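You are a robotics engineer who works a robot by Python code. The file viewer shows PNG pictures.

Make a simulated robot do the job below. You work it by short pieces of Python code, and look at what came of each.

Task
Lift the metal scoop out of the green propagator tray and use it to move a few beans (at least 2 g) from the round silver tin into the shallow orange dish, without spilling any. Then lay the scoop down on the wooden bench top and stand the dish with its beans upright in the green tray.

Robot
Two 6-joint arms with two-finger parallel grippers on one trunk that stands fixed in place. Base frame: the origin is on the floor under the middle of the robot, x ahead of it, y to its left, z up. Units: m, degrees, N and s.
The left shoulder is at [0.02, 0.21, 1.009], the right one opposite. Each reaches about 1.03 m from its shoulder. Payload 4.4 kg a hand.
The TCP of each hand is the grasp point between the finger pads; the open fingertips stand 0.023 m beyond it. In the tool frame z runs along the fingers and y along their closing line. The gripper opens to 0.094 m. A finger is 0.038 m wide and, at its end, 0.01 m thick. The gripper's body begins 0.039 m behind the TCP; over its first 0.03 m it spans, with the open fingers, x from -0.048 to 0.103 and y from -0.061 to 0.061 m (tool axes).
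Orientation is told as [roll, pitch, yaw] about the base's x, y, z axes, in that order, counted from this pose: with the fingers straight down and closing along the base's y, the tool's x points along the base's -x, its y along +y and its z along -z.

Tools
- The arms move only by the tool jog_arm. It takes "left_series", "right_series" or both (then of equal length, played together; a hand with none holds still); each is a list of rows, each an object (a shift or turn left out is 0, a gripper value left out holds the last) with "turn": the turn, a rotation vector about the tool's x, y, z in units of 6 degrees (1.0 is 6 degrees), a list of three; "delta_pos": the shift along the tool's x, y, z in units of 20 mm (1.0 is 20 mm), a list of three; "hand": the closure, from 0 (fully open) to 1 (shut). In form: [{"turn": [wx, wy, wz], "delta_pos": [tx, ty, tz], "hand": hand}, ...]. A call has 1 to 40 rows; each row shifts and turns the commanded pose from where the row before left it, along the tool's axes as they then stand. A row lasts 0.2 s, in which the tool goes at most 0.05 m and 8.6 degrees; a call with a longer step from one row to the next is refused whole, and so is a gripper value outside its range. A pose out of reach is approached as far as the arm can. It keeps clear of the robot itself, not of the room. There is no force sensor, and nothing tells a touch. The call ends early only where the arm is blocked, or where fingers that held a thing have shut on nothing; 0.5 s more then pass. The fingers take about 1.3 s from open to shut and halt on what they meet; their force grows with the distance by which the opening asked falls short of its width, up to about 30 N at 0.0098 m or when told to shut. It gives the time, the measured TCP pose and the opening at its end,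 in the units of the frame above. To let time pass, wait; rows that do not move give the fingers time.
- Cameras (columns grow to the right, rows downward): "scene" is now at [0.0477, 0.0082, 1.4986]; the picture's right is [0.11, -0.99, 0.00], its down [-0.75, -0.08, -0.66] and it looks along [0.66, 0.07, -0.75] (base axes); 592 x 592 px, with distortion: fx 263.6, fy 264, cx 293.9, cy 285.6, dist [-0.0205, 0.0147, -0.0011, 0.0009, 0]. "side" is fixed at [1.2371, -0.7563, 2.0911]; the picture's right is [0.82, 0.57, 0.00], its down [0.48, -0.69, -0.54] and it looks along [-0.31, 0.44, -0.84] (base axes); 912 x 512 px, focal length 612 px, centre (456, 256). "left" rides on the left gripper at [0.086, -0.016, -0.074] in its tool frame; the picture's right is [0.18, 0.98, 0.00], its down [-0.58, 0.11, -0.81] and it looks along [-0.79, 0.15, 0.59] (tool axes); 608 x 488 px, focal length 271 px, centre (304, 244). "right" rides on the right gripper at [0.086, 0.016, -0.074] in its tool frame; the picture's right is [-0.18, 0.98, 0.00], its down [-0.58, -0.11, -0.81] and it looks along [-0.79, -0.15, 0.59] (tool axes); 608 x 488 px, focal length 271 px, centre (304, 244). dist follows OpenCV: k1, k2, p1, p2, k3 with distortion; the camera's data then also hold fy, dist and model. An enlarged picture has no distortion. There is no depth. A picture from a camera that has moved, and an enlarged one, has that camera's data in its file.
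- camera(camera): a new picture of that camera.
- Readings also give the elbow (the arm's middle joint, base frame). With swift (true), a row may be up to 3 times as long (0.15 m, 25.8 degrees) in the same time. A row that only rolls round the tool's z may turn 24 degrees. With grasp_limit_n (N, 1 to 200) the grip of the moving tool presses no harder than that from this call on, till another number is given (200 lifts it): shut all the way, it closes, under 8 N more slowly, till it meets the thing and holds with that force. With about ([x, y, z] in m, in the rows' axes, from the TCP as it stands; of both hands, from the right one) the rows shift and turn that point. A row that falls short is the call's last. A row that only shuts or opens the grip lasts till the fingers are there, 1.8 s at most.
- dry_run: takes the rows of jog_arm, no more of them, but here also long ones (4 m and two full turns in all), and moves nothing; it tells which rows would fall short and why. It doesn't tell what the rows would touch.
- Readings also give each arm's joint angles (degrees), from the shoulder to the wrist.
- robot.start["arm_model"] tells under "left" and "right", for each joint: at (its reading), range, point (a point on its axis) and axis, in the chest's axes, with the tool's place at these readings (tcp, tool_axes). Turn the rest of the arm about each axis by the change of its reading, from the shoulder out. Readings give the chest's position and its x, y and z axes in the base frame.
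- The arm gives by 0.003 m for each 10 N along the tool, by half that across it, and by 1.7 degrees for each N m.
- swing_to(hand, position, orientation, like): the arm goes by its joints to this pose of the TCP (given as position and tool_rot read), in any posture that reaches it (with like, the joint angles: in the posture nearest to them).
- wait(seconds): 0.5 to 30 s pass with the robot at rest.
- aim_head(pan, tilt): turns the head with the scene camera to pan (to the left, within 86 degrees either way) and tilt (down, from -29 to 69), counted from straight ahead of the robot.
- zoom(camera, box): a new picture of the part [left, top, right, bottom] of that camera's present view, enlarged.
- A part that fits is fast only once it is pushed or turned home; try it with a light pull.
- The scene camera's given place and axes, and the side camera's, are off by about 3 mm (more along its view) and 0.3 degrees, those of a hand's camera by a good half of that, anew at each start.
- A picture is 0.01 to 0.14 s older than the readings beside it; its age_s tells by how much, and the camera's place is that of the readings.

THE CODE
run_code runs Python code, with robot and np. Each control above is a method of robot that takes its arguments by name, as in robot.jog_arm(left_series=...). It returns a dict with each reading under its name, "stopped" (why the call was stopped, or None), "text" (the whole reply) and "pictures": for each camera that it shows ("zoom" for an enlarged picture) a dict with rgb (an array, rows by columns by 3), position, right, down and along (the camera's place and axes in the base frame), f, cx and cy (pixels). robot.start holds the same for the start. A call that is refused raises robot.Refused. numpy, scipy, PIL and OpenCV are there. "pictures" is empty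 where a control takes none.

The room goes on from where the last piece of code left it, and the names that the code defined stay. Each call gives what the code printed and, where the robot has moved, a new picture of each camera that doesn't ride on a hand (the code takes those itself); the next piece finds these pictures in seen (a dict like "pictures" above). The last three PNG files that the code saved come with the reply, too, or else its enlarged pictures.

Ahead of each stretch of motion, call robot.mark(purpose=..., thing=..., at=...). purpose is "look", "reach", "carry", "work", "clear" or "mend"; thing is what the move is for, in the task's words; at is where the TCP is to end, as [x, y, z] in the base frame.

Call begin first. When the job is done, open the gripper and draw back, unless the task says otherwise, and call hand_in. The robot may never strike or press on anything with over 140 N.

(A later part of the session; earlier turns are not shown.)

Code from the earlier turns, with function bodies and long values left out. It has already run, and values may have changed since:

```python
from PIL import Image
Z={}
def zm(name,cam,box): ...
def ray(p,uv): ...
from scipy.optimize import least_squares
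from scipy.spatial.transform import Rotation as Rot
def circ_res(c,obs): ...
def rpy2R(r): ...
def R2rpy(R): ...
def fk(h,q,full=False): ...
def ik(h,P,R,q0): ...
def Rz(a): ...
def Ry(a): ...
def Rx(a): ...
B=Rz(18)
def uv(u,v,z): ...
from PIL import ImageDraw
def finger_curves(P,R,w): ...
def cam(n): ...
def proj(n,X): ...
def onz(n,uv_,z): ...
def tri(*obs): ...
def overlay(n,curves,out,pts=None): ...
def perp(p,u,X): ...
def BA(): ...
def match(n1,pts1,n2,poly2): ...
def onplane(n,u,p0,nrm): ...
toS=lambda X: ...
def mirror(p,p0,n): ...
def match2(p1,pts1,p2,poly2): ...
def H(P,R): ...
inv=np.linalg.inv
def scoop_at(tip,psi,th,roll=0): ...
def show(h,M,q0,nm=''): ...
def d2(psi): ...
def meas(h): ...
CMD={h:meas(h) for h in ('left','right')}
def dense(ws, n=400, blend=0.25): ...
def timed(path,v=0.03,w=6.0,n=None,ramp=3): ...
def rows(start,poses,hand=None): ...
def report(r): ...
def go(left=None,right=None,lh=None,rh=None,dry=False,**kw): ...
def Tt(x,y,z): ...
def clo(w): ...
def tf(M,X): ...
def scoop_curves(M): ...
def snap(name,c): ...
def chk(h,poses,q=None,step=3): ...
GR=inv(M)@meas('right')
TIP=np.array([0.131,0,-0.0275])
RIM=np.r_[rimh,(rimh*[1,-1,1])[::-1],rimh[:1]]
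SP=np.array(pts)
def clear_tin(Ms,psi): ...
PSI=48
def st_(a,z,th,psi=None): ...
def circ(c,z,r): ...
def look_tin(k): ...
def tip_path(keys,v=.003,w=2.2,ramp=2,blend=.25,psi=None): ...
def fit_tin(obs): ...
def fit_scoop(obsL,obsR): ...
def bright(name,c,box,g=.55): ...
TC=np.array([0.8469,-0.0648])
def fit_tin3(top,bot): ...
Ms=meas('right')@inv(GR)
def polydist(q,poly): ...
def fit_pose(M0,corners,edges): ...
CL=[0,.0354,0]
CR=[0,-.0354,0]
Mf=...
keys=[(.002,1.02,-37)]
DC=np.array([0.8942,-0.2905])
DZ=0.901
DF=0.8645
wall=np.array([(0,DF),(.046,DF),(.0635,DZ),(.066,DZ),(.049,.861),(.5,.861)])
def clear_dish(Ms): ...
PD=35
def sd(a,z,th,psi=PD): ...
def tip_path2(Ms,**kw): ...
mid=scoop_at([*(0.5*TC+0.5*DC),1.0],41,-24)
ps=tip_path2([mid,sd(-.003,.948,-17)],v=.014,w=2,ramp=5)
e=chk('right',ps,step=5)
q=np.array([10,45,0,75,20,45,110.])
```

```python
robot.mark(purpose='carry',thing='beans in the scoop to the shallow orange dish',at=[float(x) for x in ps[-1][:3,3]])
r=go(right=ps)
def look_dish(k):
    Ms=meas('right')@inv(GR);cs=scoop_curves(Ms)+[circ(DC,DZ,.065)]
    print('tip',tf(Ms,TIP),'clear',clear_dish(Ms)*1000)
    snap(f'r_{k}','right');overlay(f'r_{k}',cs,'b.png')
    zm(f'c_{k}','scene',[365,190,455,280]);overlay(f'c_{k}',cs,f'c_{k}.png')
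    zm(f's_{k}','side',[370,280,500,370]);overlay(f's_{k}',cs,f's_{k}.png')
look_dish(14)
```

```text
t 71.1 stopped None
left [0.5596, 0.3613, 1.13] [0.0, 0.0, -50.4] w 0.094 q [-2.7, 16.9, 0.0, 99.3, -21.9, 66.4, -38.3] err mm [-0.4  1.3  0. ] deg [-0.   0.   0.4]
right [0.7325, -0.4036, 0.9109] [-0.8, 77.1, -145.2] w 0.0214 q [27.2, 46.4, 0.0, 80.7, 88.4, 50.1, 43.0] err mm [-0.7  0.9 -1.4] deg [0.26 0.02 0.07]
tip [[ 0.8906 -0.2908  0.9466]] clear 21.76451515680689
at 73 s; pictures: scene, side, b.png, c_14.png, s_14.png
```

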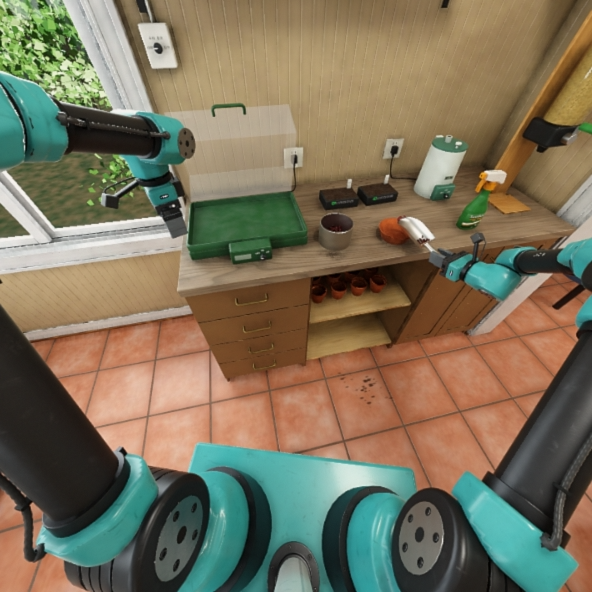

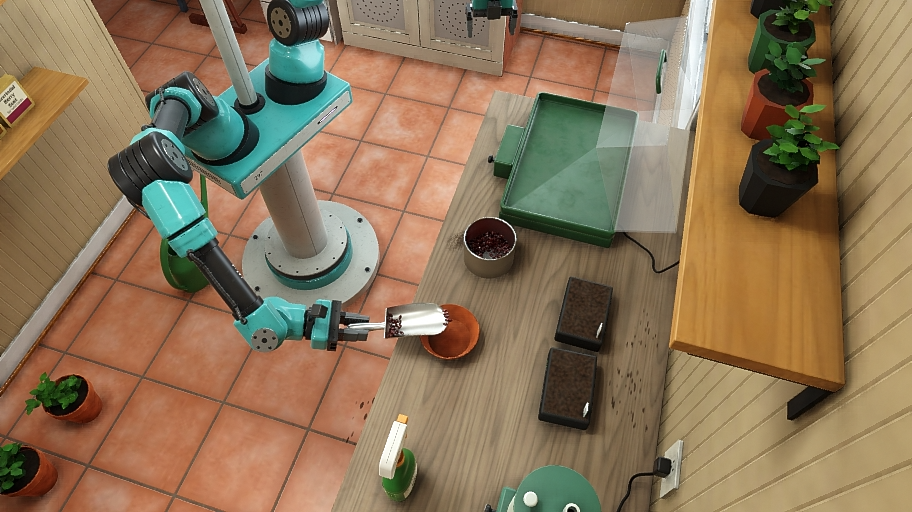

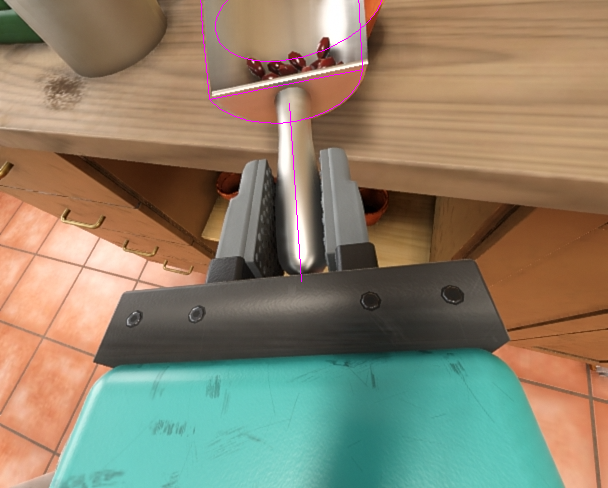

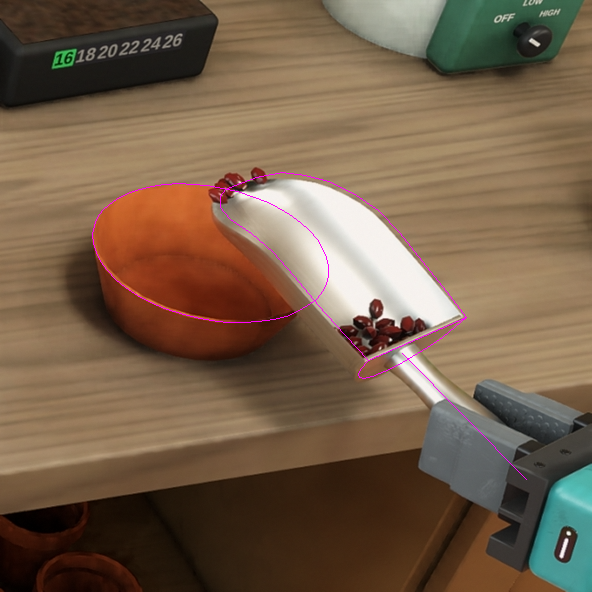

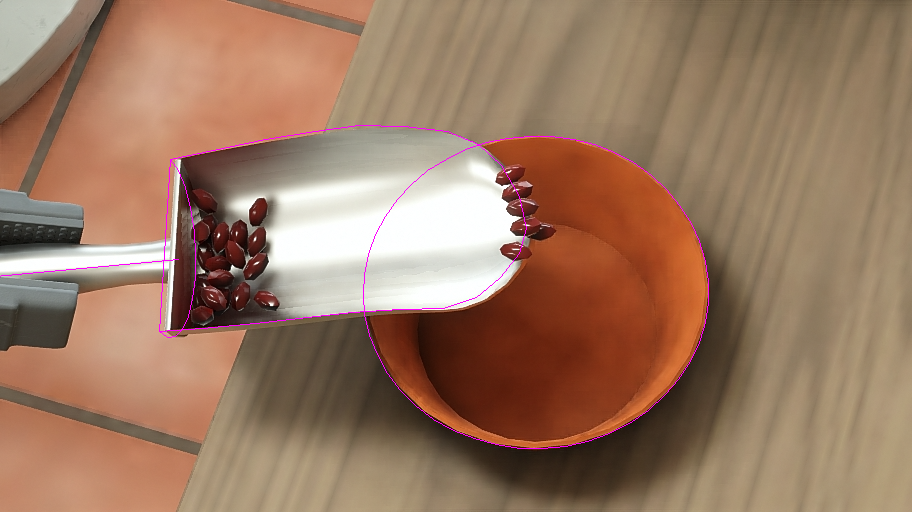

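```python
keys=[(-.002,.921,0),(-.002,.902,15),(-.002,.889,24),(-.004,.881,32),(-.013,.88,42),(-.02,.881,52)]
ps=tip_path2([sd(*k) for k in keys],v=.005,w=2.0,ramp=2)
print(len(ps),[round(clear_dish(m@inv(GR))*1000) for m in ps]);e=chk('right',ps,step=6);assert e<1e-3 and len(ps)<=40
robot.mark(purpose='work',thing='pour the beans into the shallow orange dish',at=[float(x) for x in ps[-1][:3,3]])
r=go(right=ps);look_dish(15)
```

```text
37 [23, 23, 22, 21, 20, 20, 19, 18, 17, 16, 16, 15, 15, 15, 14, 14, 13, 13, 12, 11, 11, 11, 11, 11, 11, 11, 12, 13, 13, 14, 15, 15, 16, 16, 16, 16, 16]
0 [ 0.733 -0.405  0.913] [27. 46.  0. 81. 88. 50. 44.] 0.0
6 [ 0.731 -0.406  0.934] [23. 42.  0. 81. 73. 40. 59.] 0.0
12 [ 0.736 -0.403  0.958] [18. 39.  0. 80. 50. 34. 83.] 0.0
18 [ 0.747 -0.395  0.981] [ 12.  39.   0.  78.  23.  34. 111.] 0.0
24 [ 0.762 -0.384  1.002] [  8.  40.   0.  74.   2.  42. 131.] 0.0
30 [ 0.777 -0.373  1.029] [  4.  44.   0.  65.  -9.  57. 143.] 0.0
36 [ 0.794 -0.362  1.05 ] [  1.  49.   0.  52. -16.  72. 147.] 0.0
max joint step 4.688138947444159
t 80.7 stopped None
left [0.5596, 0.3614, 1.1299] [0.1, 0.0, -50.4] w 0.094 q [-2.7, 16.9, 0.0, 99.3, -21.9, 66.4, -38.3] err mm [-0.4  1.4 -0.1] deg [-0.1 -0.   0.4]
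right [0.794, -0.36, 1.0493] [-0.3, 8.5, -144.7] w 0.0214 q [1.1, 49.0, 0.0, 52.6, -15.4, 71.8, 146.4] err mm [-0.1  1.8 -0.3] deg [-0.    0.41 -0.27]
tip [[ 0.8785 -0.2992  0.8815]] clear 16.978656016255144
at 81 s; pictures: scene, side, b.png, c_15.png, s_15.png
```

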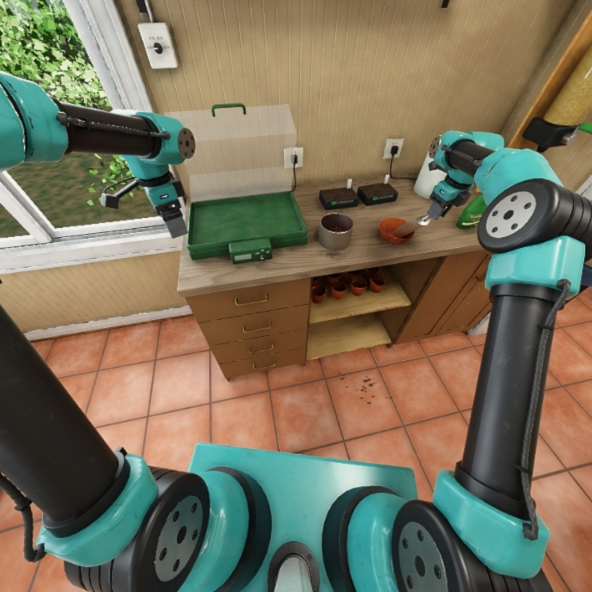

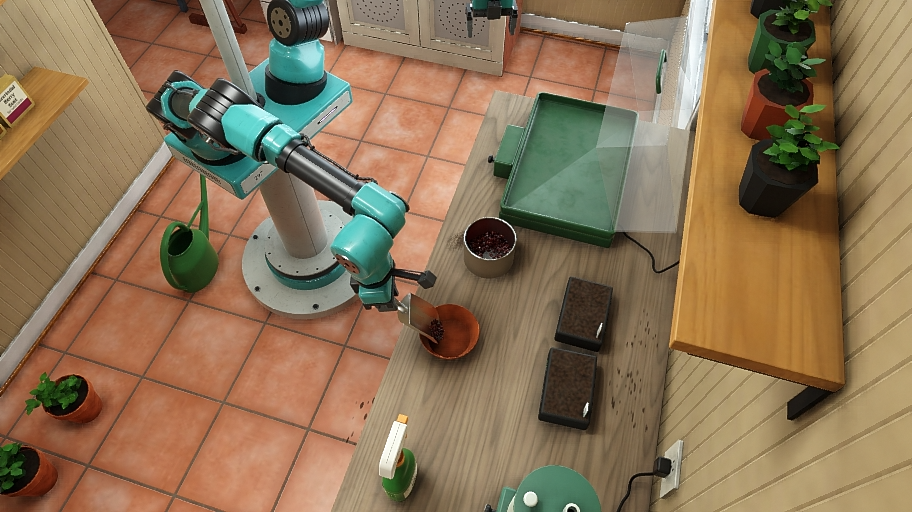

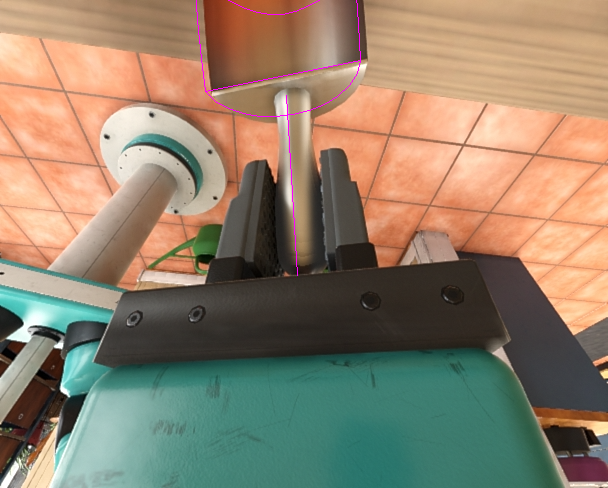

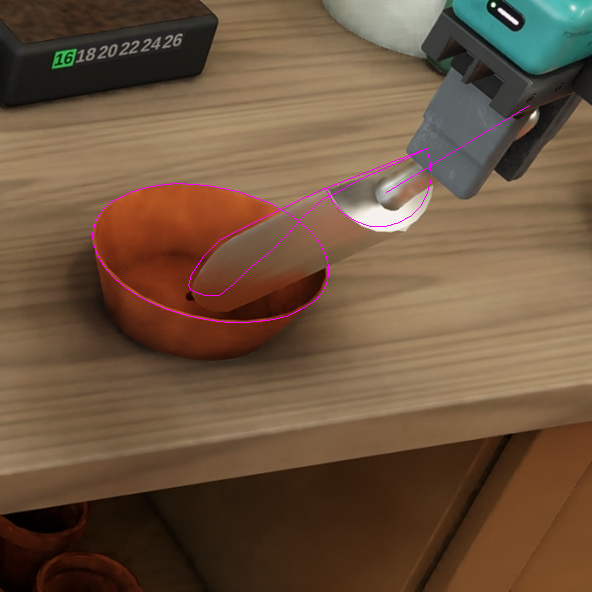

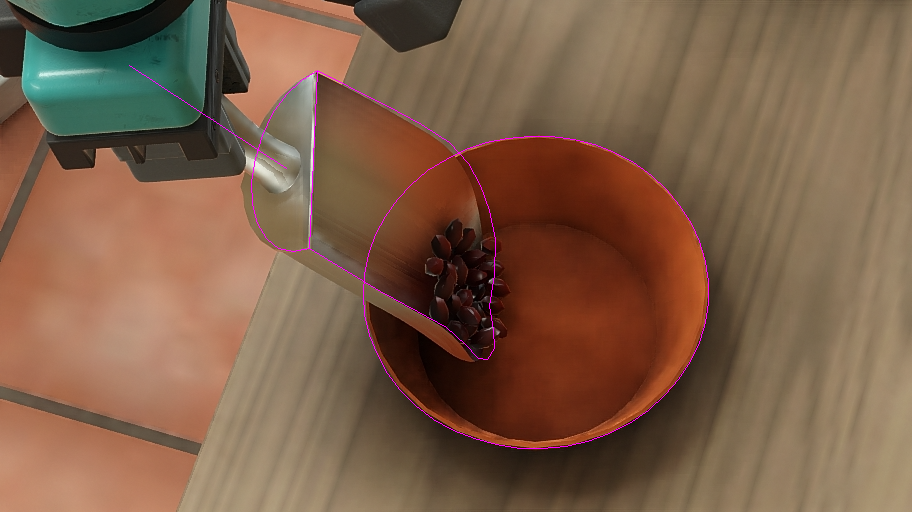

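```python
bright('s_15b','side',[415,312,465,350],.5);bright('c_15b','scene',[383,218,413,248],.55)
im=Image.fromarray(Z['s_14']['rgb']).crop((440,130,620,290)).resize((900,800),Image.LANCZOS);im.save('a.png')
```

```text
at 81 s; pictures: s_15b.png, c_15b.png, a.png
```

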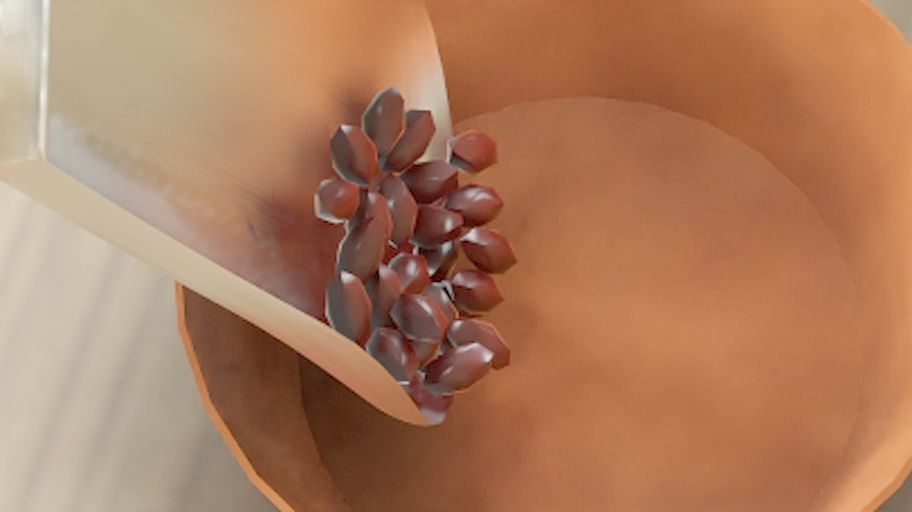

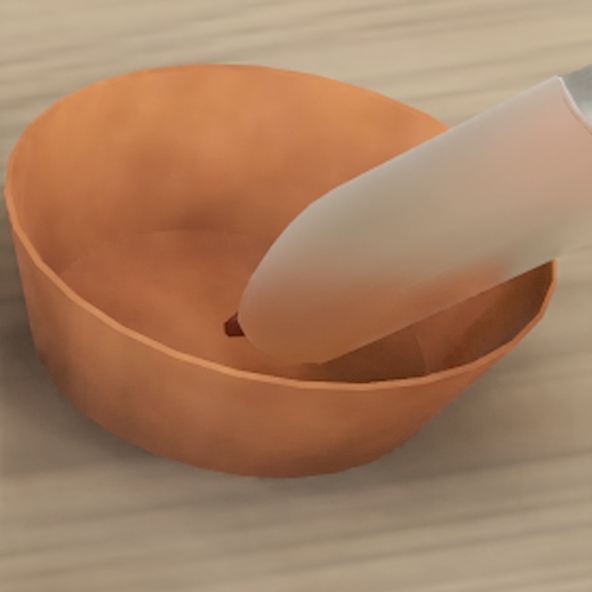

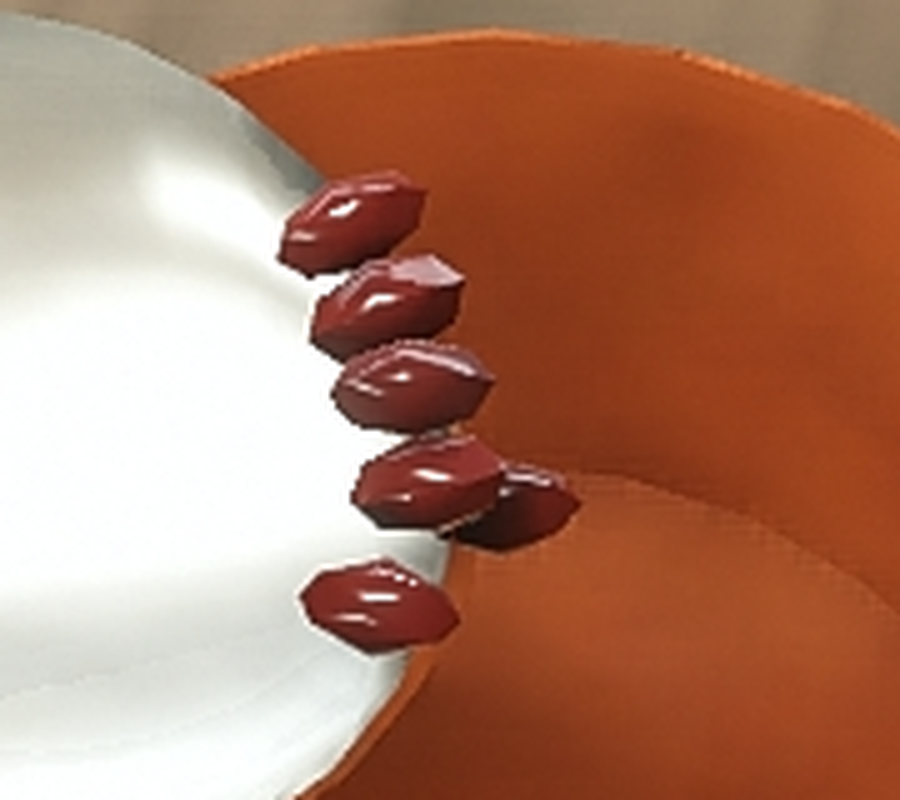

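```python
def sp(dx,dy,z,psi,th,roll=0): return scoop_at([DC[0]+dx,DC[1]+dy,z],psi,th,roll)
ps=tip_path2([sp(-.012,-.013,.881,115,92)],v=.005,w=4,ramp=2)
print(len(ps),[round(clear_dish(m@inv(GR))*1000) for m in ps]);e=chk('right',ps,step=3)
print([ (inv(m@inv(GR))[:3,:3]@[0,0,-1]).round(2) for m in ps[::3]])
```

```text
24 [17, 16, 16, 16, 16, 16, 17, 16, 16, 15, 14, 14, 13, 13, 12, 12, 12, 11, 11, 11, 11, 11, 11, 11]
0 [ 0.795 -0.362  1.05 ] [  1.  50.   0.  51. -16.  73. 146.] 0.0
3 [ 0.81  -0.359  1.057] [ -0.  54.   0.  44. -20.  79. 137.] 0.0
6 [ 0.825 -0.352  1.064] [ -2.  58.   0.  35. -25.  85. 127.] 0.0
9 [ 0.839 -0.342  1.07 ] [ -3.  65.   0.  22. -30.  91. 114.] 0.0
12 [ 0.851 -0.33   1.074] [ -5.  68.   0.  17. -35.  92. 104.] 0.0177
15 [ 0.86  -0.315  1.077] [ -6.  69.   0.  18. -40.  90.  95.] 0.02
18 [ 0.867 -0.299  1.078] [ -8.  70.   0.  19. -45.  88.  87.] 0.004
21 [ 0.87  -0.282  1.077] [ -9.  64.   0.  35. -50.  80.  85.] 0.0
23 [ 0.871 -0.276  1.076] [ -9.  63.   0.  39. -52.  77.  84.] 0.0
max joint step 6.937432956451644
[array([ 0.79,  0.01, -0.61]), array([ 0.84,  0.06, -0.55]), array([ 0.88,  0.1 , -0.46]), array([ 0.92,  0.12, -0.37]), array([ 0.95,  0.13, -0.27]), array([ 0.98,  0.11, -0.18]), array([ 0.99,  0.07, -0.08]), array([1.  , 0.02, 0.01])]
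at 81 s; pictures: none, as the robot has not moved
```

```python
def lean(Ms,ax,deg):
    t=tf(Ms,TIP)[0];R=Rot.from_rotvec(np.radians(deg)*np.array(ax,float)).as_matrix()@Ms[:3,:3];return H(t-R@TIP,R)
UP=sp(-.012,-.013,.881,118,92)
ps=tip_path2([lean(sp(-.014,-.012,.882,76,72),[0,1,0],-8),UP],v=.005,w=4.5,ramp=2,blend=.4)
print(len(ps),[round(clear_dish(m@inv(GR))*1000) for m in ps]);e=chk('right',ps,step=3)
assert e<1e-3 and min(clear_dish(m@inv(GR)) for m in ps)>.007
r=go(right=ps,dry=True);assert 'every row' in r['text']
robot.mark(purpose='work',thing='pour the beans into the shallow orange dish',at=[float(x) for x in ps[-1][:3,3]])
r=go(right=ps);look_dish(16);bright('s_16b','side',[405,295,495,370],.55)
```

```text
23 [17, 17, 17, 17, 17, 17, 17, 16, 15, 14, 14, 13, 13, 12, 12, 11, 11, 11, 11, 11, 11, 11, 11]
0 [ 0.795 -0.362  1.05 ] [  1.  50.   0.  51. -16.  73. 146.] 0.0
3 [ 0.81  -0.36   1.057] [ -0.  53.   0.  44. -20.  78. 136.] 0.0
6 [ 0.826 -0.354  1.064] [ -2.  58.   0.  35. -25.  84. 124.] 0.0
9 [ 0.84  -0.344  1.071] [ -3.  64.   0.  25. -30.  89. 112.] 0.0
12 [ 0.852 -0.331  1.075] [ -5.  68.   0.  17. -35.  91. 100.] 0.0083
15 [ 0.861 -0.314  1.078] [ -6.  69.   0.  18. -41.  89.  91.] 0.0046
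18 [ 0.867 -0.296  1.078] [ -8.  64.   0.  32. -46.  81.  87.] 0.0
21 [ 0.869 -0.279  1.077] [ -9.  61.   0.  42. -52.  75.  83.] 0.0
22 [ 0.869 -0.277  1.076] [ -9.  61.   0.  43. -52.  74.  83.] 0.0
max joint step 5.9067901011791655
Traceback (most recent call last):
  File "code46", line 7, in <module>
    assert e<1e-3 and min(clear_dish(m@inv(GR)) for m in ps)>.007
           ^^^^^^^^^^^^^^^^^^^^^^^^^^^^^^^^^^^^^^^^^^^^^^^^^^^^^^
AssertionError
at 81 s; pictures: none, as the robot has not moved
```

```python
ps=tip_path2([lean(sp(-.014,-.012,.882,95,82),[0,1,0],-17),UP],v=.005,w=4.5,ramp=2,blend=.4)
print(len(ps),[round(clear_dish(m@inv(GR))*1000) for m in ps]);e=chk('right',ps,step=3)
assert e<1e-3 and min(clear_dish(m@inv(GR)) for m in ps)>.007
r=go(right=ps,dry=True);assert 'every row' in r['text']
robot.mark(purpose='work',thing='pour the beans into the shallow orange dish',at=[float(x) for x in ps[-1][:3,3]])
r=go(right=ps);look_dish(16);bright('s_16b','side',[405,295,495,370],.55)
```

```text
23 [17, 17, 17, 17, 16, 15, 13, 12, 11, 9, 8, 7, 7, 6, 6, 6, 6, 6, 7, 8, 10, 11, 11]
0 [ 0.795 -0.361  1.05 ] [  1.  49.   0.  52. -16.  72. 146.] 0.0
3 [ 0.804 -0.355  1.057] [ -1.  51.   0.  51. -22.  73. 139.] 0.0
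6 [ 0.813 -0.345  1.063] [ -3.  51.   0.  52. -29.  72. 131.] 0.0
9 [ 0.819 -0.333  1.067] [ -4.  51.   0.  55. -36.  69. 125.] 0.0
12 [ 0.824 -0.32   1.07 ] [ -6.  50.   0.  60. -43.  66. 119.] 0.0
15 [ 0.833 -0.307  1.074] [ -7.  51.   0.  60. -49.  65. 111.] 0.0
18 [ 0.85  -0.293  1.076] [ -8.  55.   0.  54. -51.  69.  98.] 0.0
21 [ 0.868 -0.278  1.076] [ -9.  60.   0.  44. -52.  74.  84.] 0.0
22 [ 0.869 -0.277  1.076] [ -9.  61.   0.  43. -52.  74.  83.] 0.0
max joint step 5.0482538968086175
Traceback (most recent call last):
  File "code47", line 4, in <module>
    assert e<1e-3 and min(clear_dish(m@inv(GR)) for m in ps)>.007
           ^^^^^^^^^^^^^^^^^^^^^^^^^^^^^^^^^^^^^^^^^^^^^^^^^^^^^^
AssertionError
at 81 s; pictures: none, as the robot has not moved
```

```python
UP=sp(-.008,-.010,.881,118,92)
ps=tip_path2([lean(sp(-.006,-.008,.882,95,82),[0,1,0],-13),UP],v=.005,w=4.5,ramp=2,blend=.4)
print(len(ps),[round(clear_dish(m@inv(GR))*1000) for m in ps]);e=chk('right',ps,step=3)
assert e<1e-3 and min(clear_dish(m@inv(GR)) for m in ps)>.007
r=go(right=ps,dry=True);assert 'every row' in r['text']
robot.mark(purpose='work',thing='pour the beans into the shallow orange dish',at=[float(x) for x in ps[-1][:3,3]])
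r=go(right=ps);look_dish(16);bright('s_16b','side',[405,295,495,370],.55)
```

```text
23 [17, 17, 17, 17, 17, 17, 17, 16, 16, 15, 15, 14, 14, 14, 14, 14, 14, 14, 14, 14, 15, 15, 15]
0 [ 0.795 -0.361  1.05 ] [  1.  50.   0.  52. -16.  73. 146.] 0.0
3 [ 0.808 -0.355  1.057] [ -1.  52.   0.  48. -22.  76. 138.] 0.0
6 [ 0.821 -0.345  1.064] [ -2.  54.   0.  45. -28.  77. 129.] 0.0
9 [ 0.832 -0.333  1.069] [ -4.  55.   0.  45. -34.  76. 121.] 0.0
12 [ 0.84  -0.319  1.073] [ -6.  55.   0.  47. -40.  74. 113.] 0.0
15 [ 0.85  -0.304  1.076] [ -7.  56.   0.  48. -45.  72. 105.] 0.0
18 [ 0.861 -0.29   1.077] [ -8.  59.   0.  45. -49.  73.  94.] 0.0
21 [ 0.872 -0.275  1.076] [ -9.  62.   0.  41. -52.  75.  83.] 0.0
22 [ 0.873 -0.274  1.076] [-10.  62.   0.  41. -52.  75.  82.] 0.0
max joint step 4.07915813865155
every row is in reach
t 85.7 stopped None
left [0.5595, 0.3613, 1.13] [0.0, 0.0, -50.4] w 0.094 q [-2.7, 16.9, 0.0, 99.3, -21.9, 66.4, -38.3] err mm [-0.5  1.3  0. ] deg [-0.   0.   0.4]
right [0.8733, -0.273, 1.0761] [0.1, -32.0, -61.9] w 0.0214 q [-9.6, 61.5, 0.0, 41.6, -52.1, 74.6, 82.3] err mm [ 0.1  1.  -0.2] deg [-0.5  -0.08 -0.06]
tip [[ 0.8877 -0.2991  0.8809]] clear 16.324998239049567
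at 87 s; pictures: scene, side, c_16.png, s_16.png, s_16b.png
```

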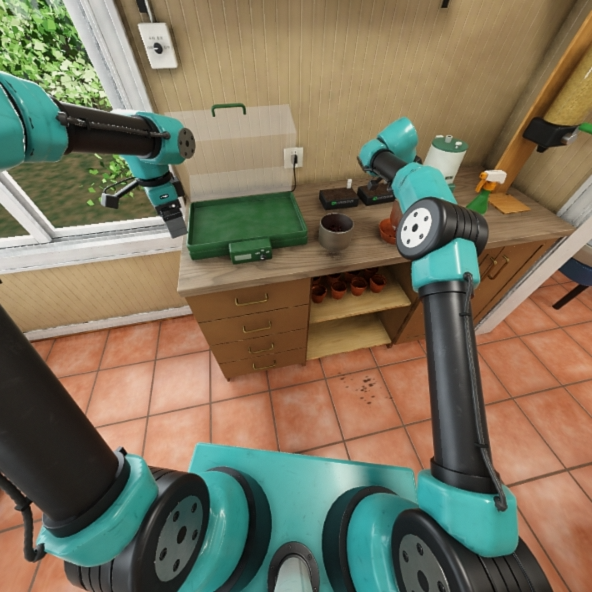

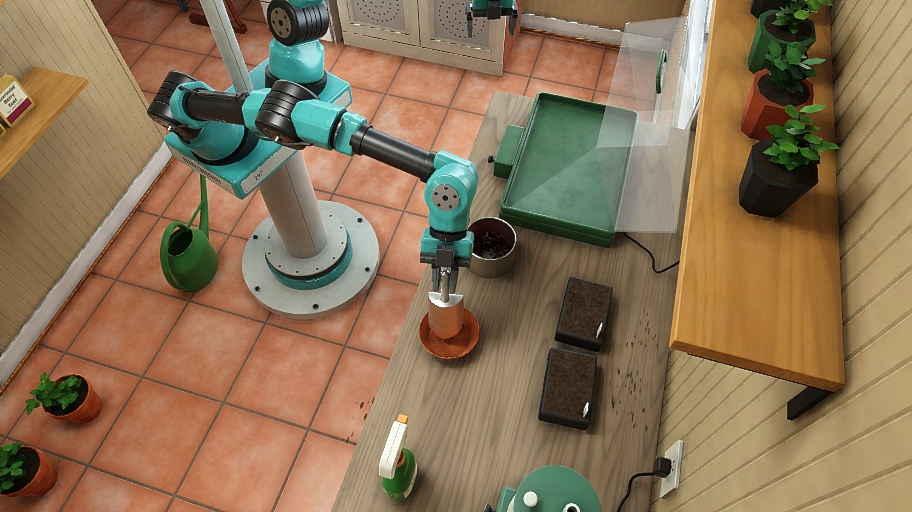

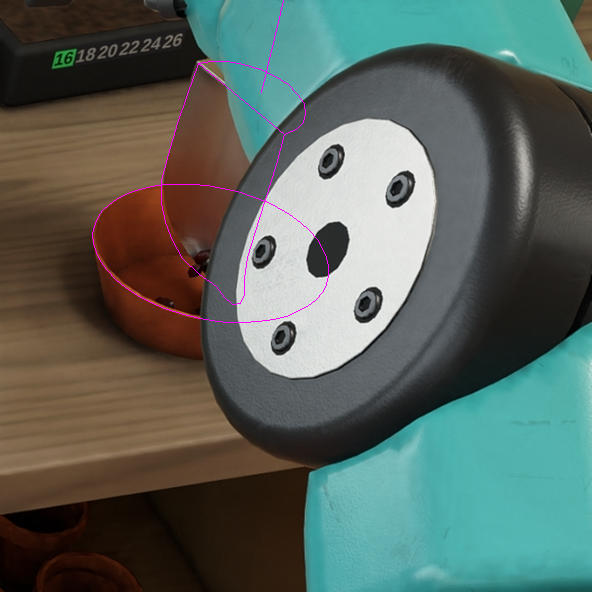

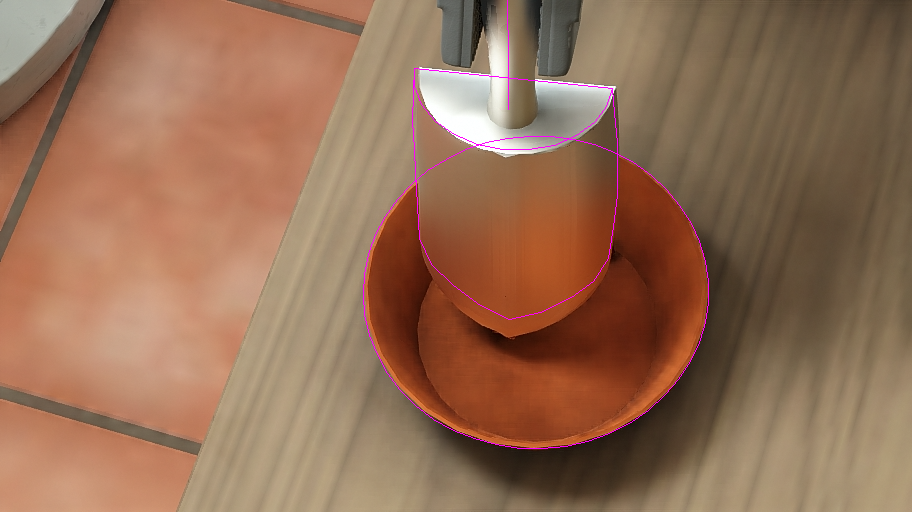

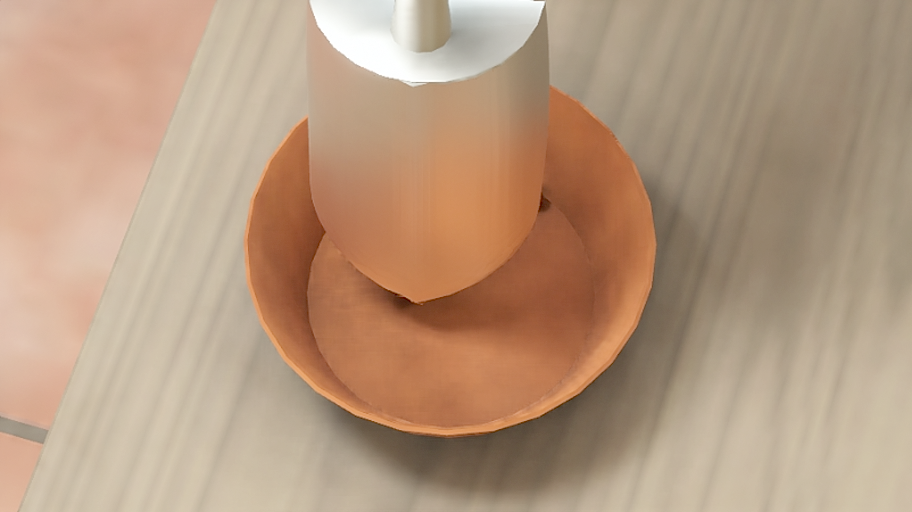

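```python
bright('c_16b','scene',[378,216,404,242],.5)
snap('l_16','left');overlay('l_16',[circ(DC,DZ,.065)],'a.png')
Image.fromarray(Z['r_16']['rgb']).save('b.png')
```

```text
at 87 s; pictures: c_16b.png, a.png, b.png
```

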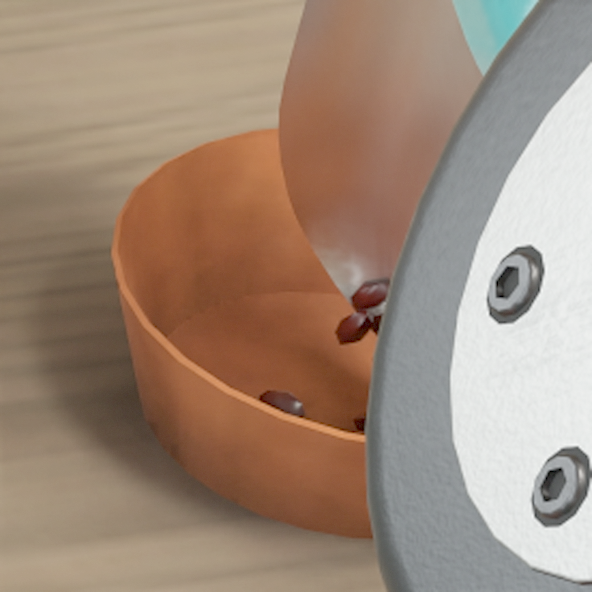

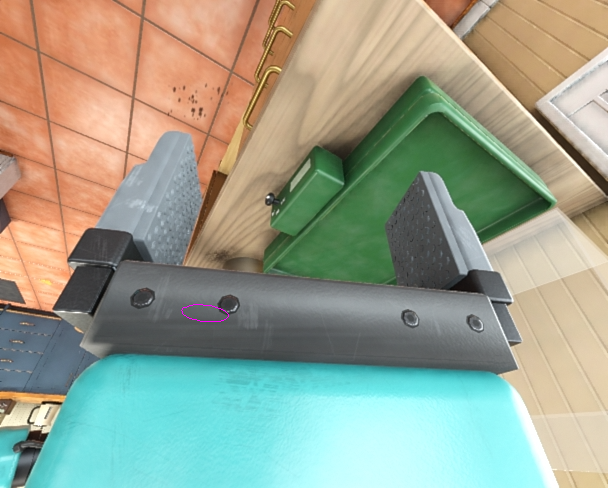

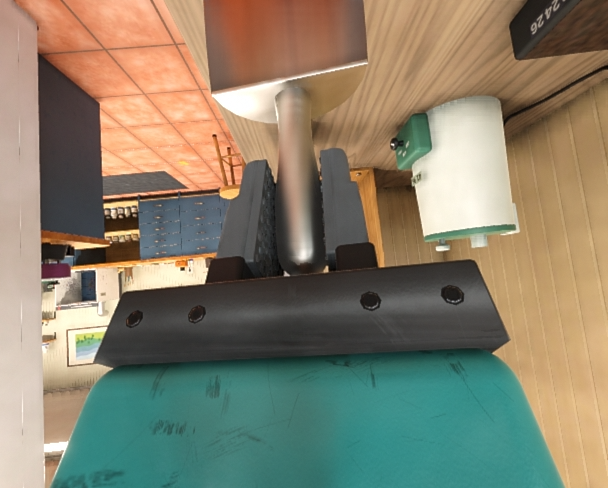

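```python
LOOK_L=H([0.73,0.06,1.13],rpy2R([0,-14,-72]))
pl=timed(dense([CMD['left'],LOOK_L]),v=.04);e=chk('left',pl,step=4);assert e<1e-3
robot.mark(purpose='look',thing='beans stuck on the scoop lip',at=[float(x) for x in LOOK_L[:3,3]])
r=go(left=pl)
snap('l_17','left');overlay('l_17',[circ(DC,DZ,.065)],'a.png')
def lz(name,X,half=50,g=.55,curves=None):
    snap('l_tmp','left');u=proj('l_tmp',X)[0]
    p=robot.zoom(camera='left',box=[int(u[0]-half),int(u[1]-half*.8),int(u[0]+half),int(u[1]+half*.8)])['pictures']['zoom'];Z[name]=p
    im=Image.fromarray((255*(p['rgb']/255.)**g).astype('uint8'))
    if curves:
        d=ImageDraw.Draw(im)
        for c in curves: d.line([tuple(x) for x in proj(name,c)],fill=(255,0,255))
    im.rotate(180).resize((1216,976),Image.LANCZOS).save(name+'.png')
lz('l_17z',[*DC,.885])
```

```text
0 [0.563 0.354 1.13 ] [ -3.  17.   0.  99. -22.  66. -38.] 0.0
4 [0.626 0.243 1.13 ] [-12.  26.   0.  91. -17.  66. -40.] 0.0
8 [0.702 0.11  1.13 ] [-19.  38.   0.  74. -11.  68. -46.] 0.0
11 [0.73 0.06 1.13] [-22.  44.   0.  64.  -8.  70. -48.] 0.0
max joint step 5.117919730756157
t 89.4 stopped None
left [0.7308, 0.0598, 1.1306] [0.0, -14.0, -72.0] w 0.094 q [-21.8, 44.2, 0.0, 64.1, -8.2, 70.3, -48.3] err mm [ 0.8 -0.2  0.6] deg [-0. -0. -0.]
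right [0.8733, -0.2731, 1.076] [0.1, -31.9, -61.9] w 0.0215 q [-9.6, 61.5, 0.0, 41.6, -52.0, 74.5, 82.3] err mm [ 0.1  0.9 -0.3] deg [-0.5   0.02 -0.06]
at 89 s; pictures: scene, side, a.png, l_17z.png
```

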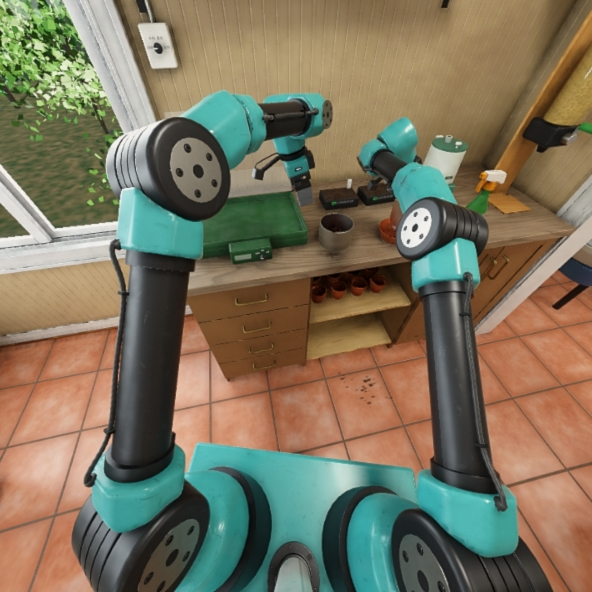

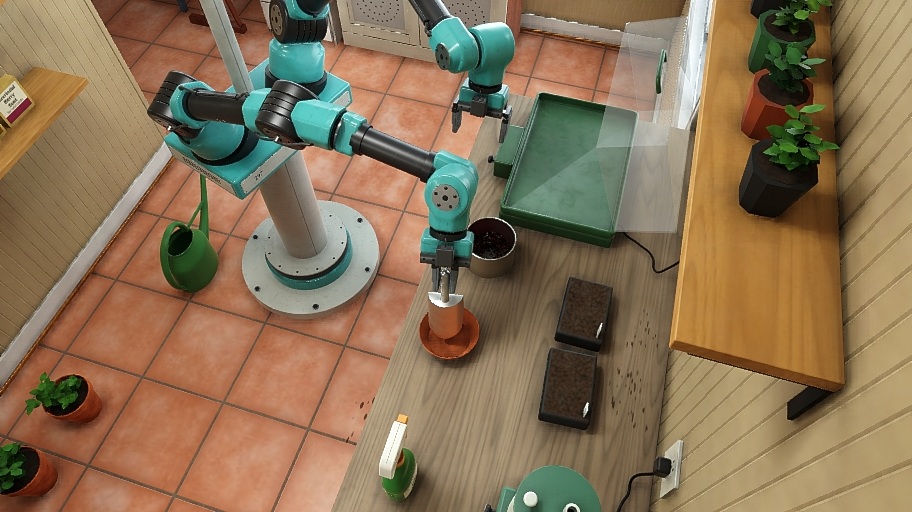

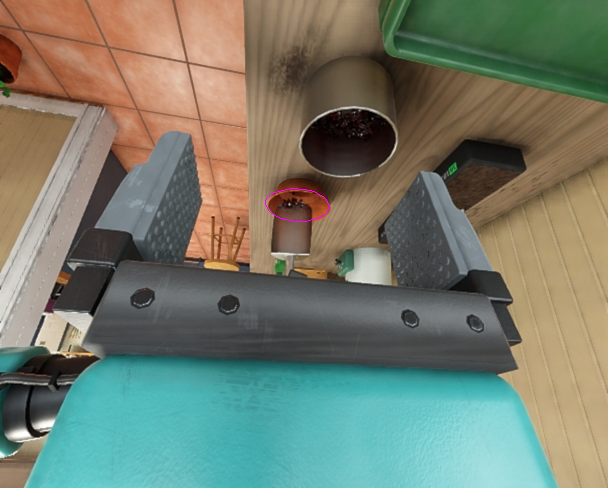

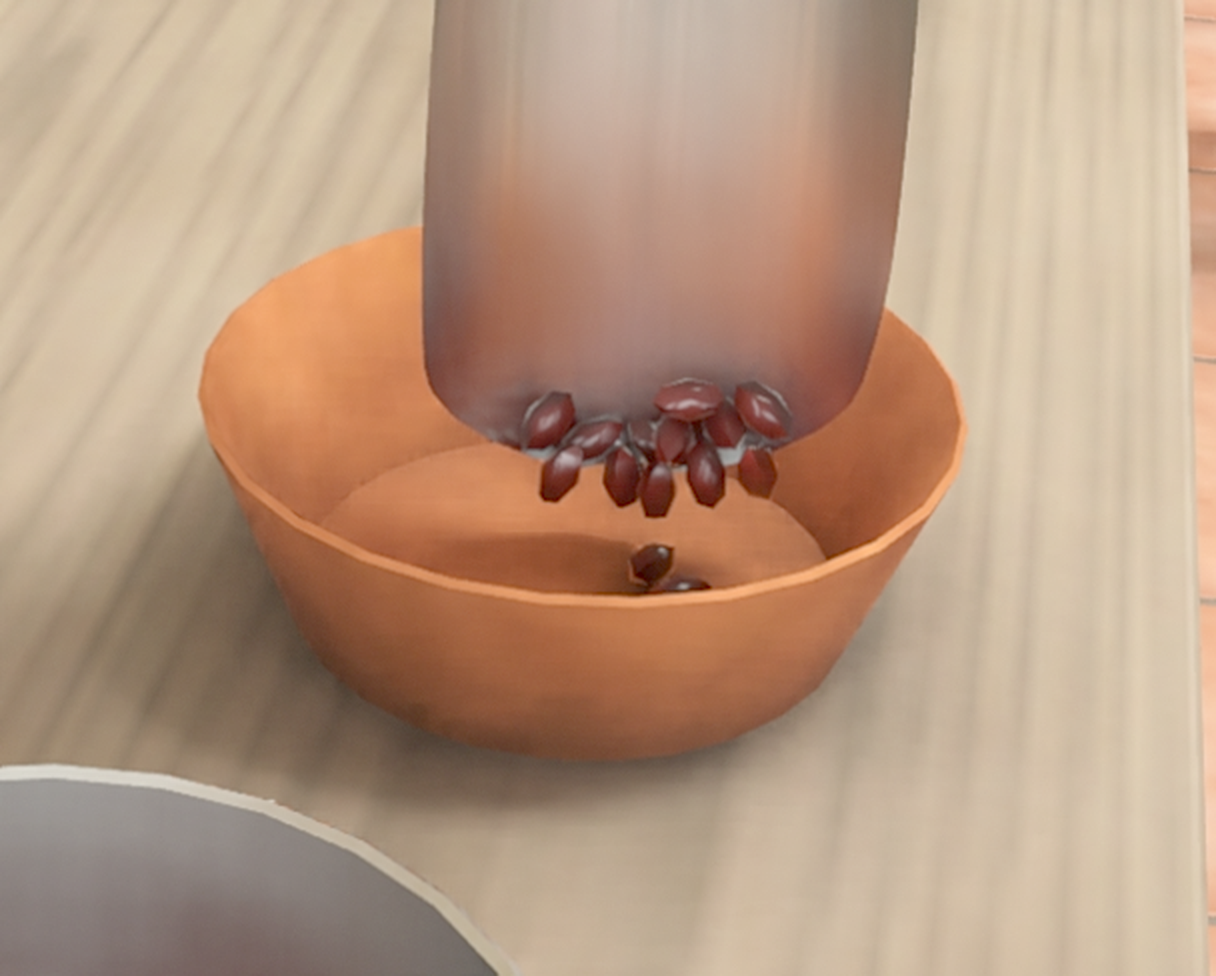

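```python
Ms=meas('right')@inv(GR)
L=lambda u:(608-u[0]/2,488-u[1]/2)
Mf=fit_pose(Ms,[('s_16',CL,(419,68)),('s_16',CR,(616,88)),('c_16',CR,(203,60)),('l_17',CL,(271.5,254)),('l_17',CR,(310.5,255))],
 [('l_17z',[L(u) for u in [(435,0),(425,200),(425,360),(450,410),(490,440),(917,0),(895,250),(868,375),(835,420),(795,442)]]),('c_16b',[(303,0),(281,110),(285,190),(310,250),(345,295)])])
print('tip',tf(Mf,TIP),tf(Ms,TIP),tf(CMD['right']@inv(GR),TIP))
print(tri(('s_16b',(417,301)),('l_17z',L((640,465)))))
print('bean R',tri(('c_16b',(352,328)),('l_17z',L((560,473)))),tf(inv(Mf),tri(('c_16b',(352,328)),('l_17z',L((560,473))))[0]))
print('bean R end',tri(('c_16b',(340,343)),('l_17z',L((550,502)))),tf(inv(Mf),tri(('c_16b',(340,343)),('l_17z',L((550,502))))[0]))
lz('l_17y',[*DC,.885],curves=scoop_curves(Mf)+[circ(DC,DZ,.065),circ(DC,DF,.046)])
overlay('s_16b',scoop_curves(Mf)+[circ(DC,DZ,.065),circ(DC,DF,.046)],'a.png')
```

```text
d [-3.283  -3.5076 -3.0684] [-1.5296  0.4551  0.3095] 0.0032396710911139714
tip [[ 0.8926 -0.3007  0.8844]] [[ 0.8876 -0.2989  0.8807]] [[ 0.8862 -0.3005  0.881 ]]
(array([ 0.8925, -0.3052,  0.8824]), [0.0004, 0.0004])
bean R (array([ 0.8994, -0.2883,  0.8849]), [0.002, 0.002]) [[ 0.1301 -0.0121 -0.0202]]
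bean R end (array([ 0.9004, -0.2871,  0.8795]), [0.002, 0.002]) [[ 0.1355 -0.0136 -0.0194]]
at 89 s; pictures: l_17y.png, a.png
```

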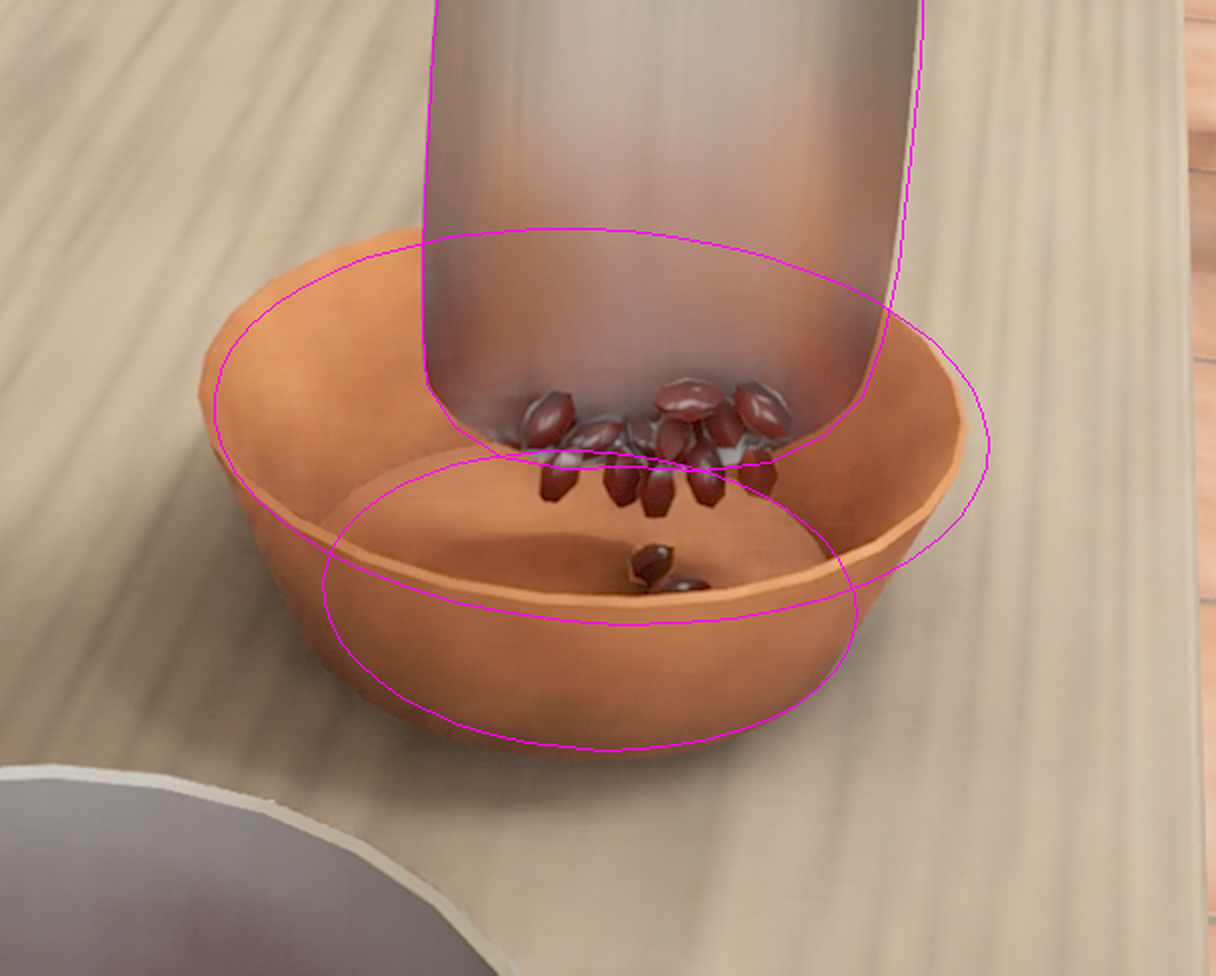

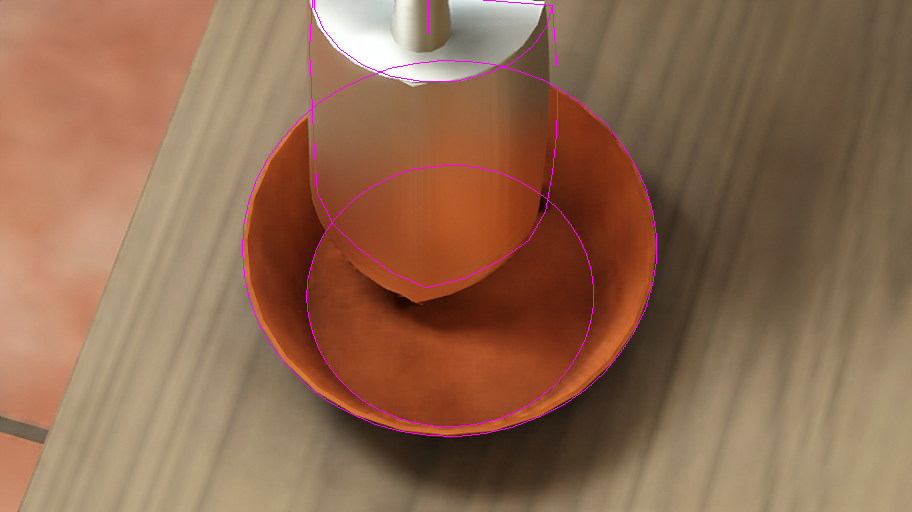

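```python
ps=tip_path2([sp(-.006,-.013,.874,120,96),sp(-.004,-.017,.8655,120,99)],v=.0018,w=1.5,ramp=2,blend=.4)
print(len(ps),[round(clear_dish(m@inv(GR))*1000) for m in ps]);e=chk('right',ps,step=4);assert e<1e-3
robot.mark(purpose='mend',thing='beans stuck on the scoop lip',at=[float(x) for x in ps[-1][:3,3]])
r=go(right=ps);print(tf(meas('right')@inv(GR),TIP))
lz('l_18',[*DC,.885]);bright('s_18b','side',[405,295,495,370],.55)
```

```text
12 [15, 14, 13, 12, 10, 9, 7, 6, 4, 3, 1, 1]
0 [ 0.873 -0.273  1.076] [-10.  62.   0.  41. -52.  75.  82.] 0.0
4 [ 0.868 -0.267  1.068] [-10.  59.   0.  50. -57.  71.  87.] 0.0
8 [ 0.866 -0.263  1.06 ] [-10.  58.   0.  55. -61.  68.  92.] 0.0
11 [ 0.865 -0.261  1.056] [-10.  58.   0.  57. -63.  68.  94.] 0.0
max joint step 2.5879348470420283
t 92.1 stopped None
left [0.7307, 0.0595, 1.13] [0.0, -14.0, -72.0] w 0.094 q [-21.7, 44.2, 0.0, 64.2, -8.2, 70.2, -48.3] err mm [ 0.7 -0.5  0. ] deg [-0. -0. -0.]
right [0.8642, -0.2603, 1.055] [-0.5, -38.7, -59.7] w 0.0214 q [-10.0, 57.5, 0.0, 57.1, -62.5, 67.7, 93.3] err mm [-0.3  0.7 -0.7] deg [-0.04  0.21 -0.21]
[[ 0.8894 -0.3063  0.8646]]
at 93 s; pictures: scene, side, l_18.png, s_18b.png
```

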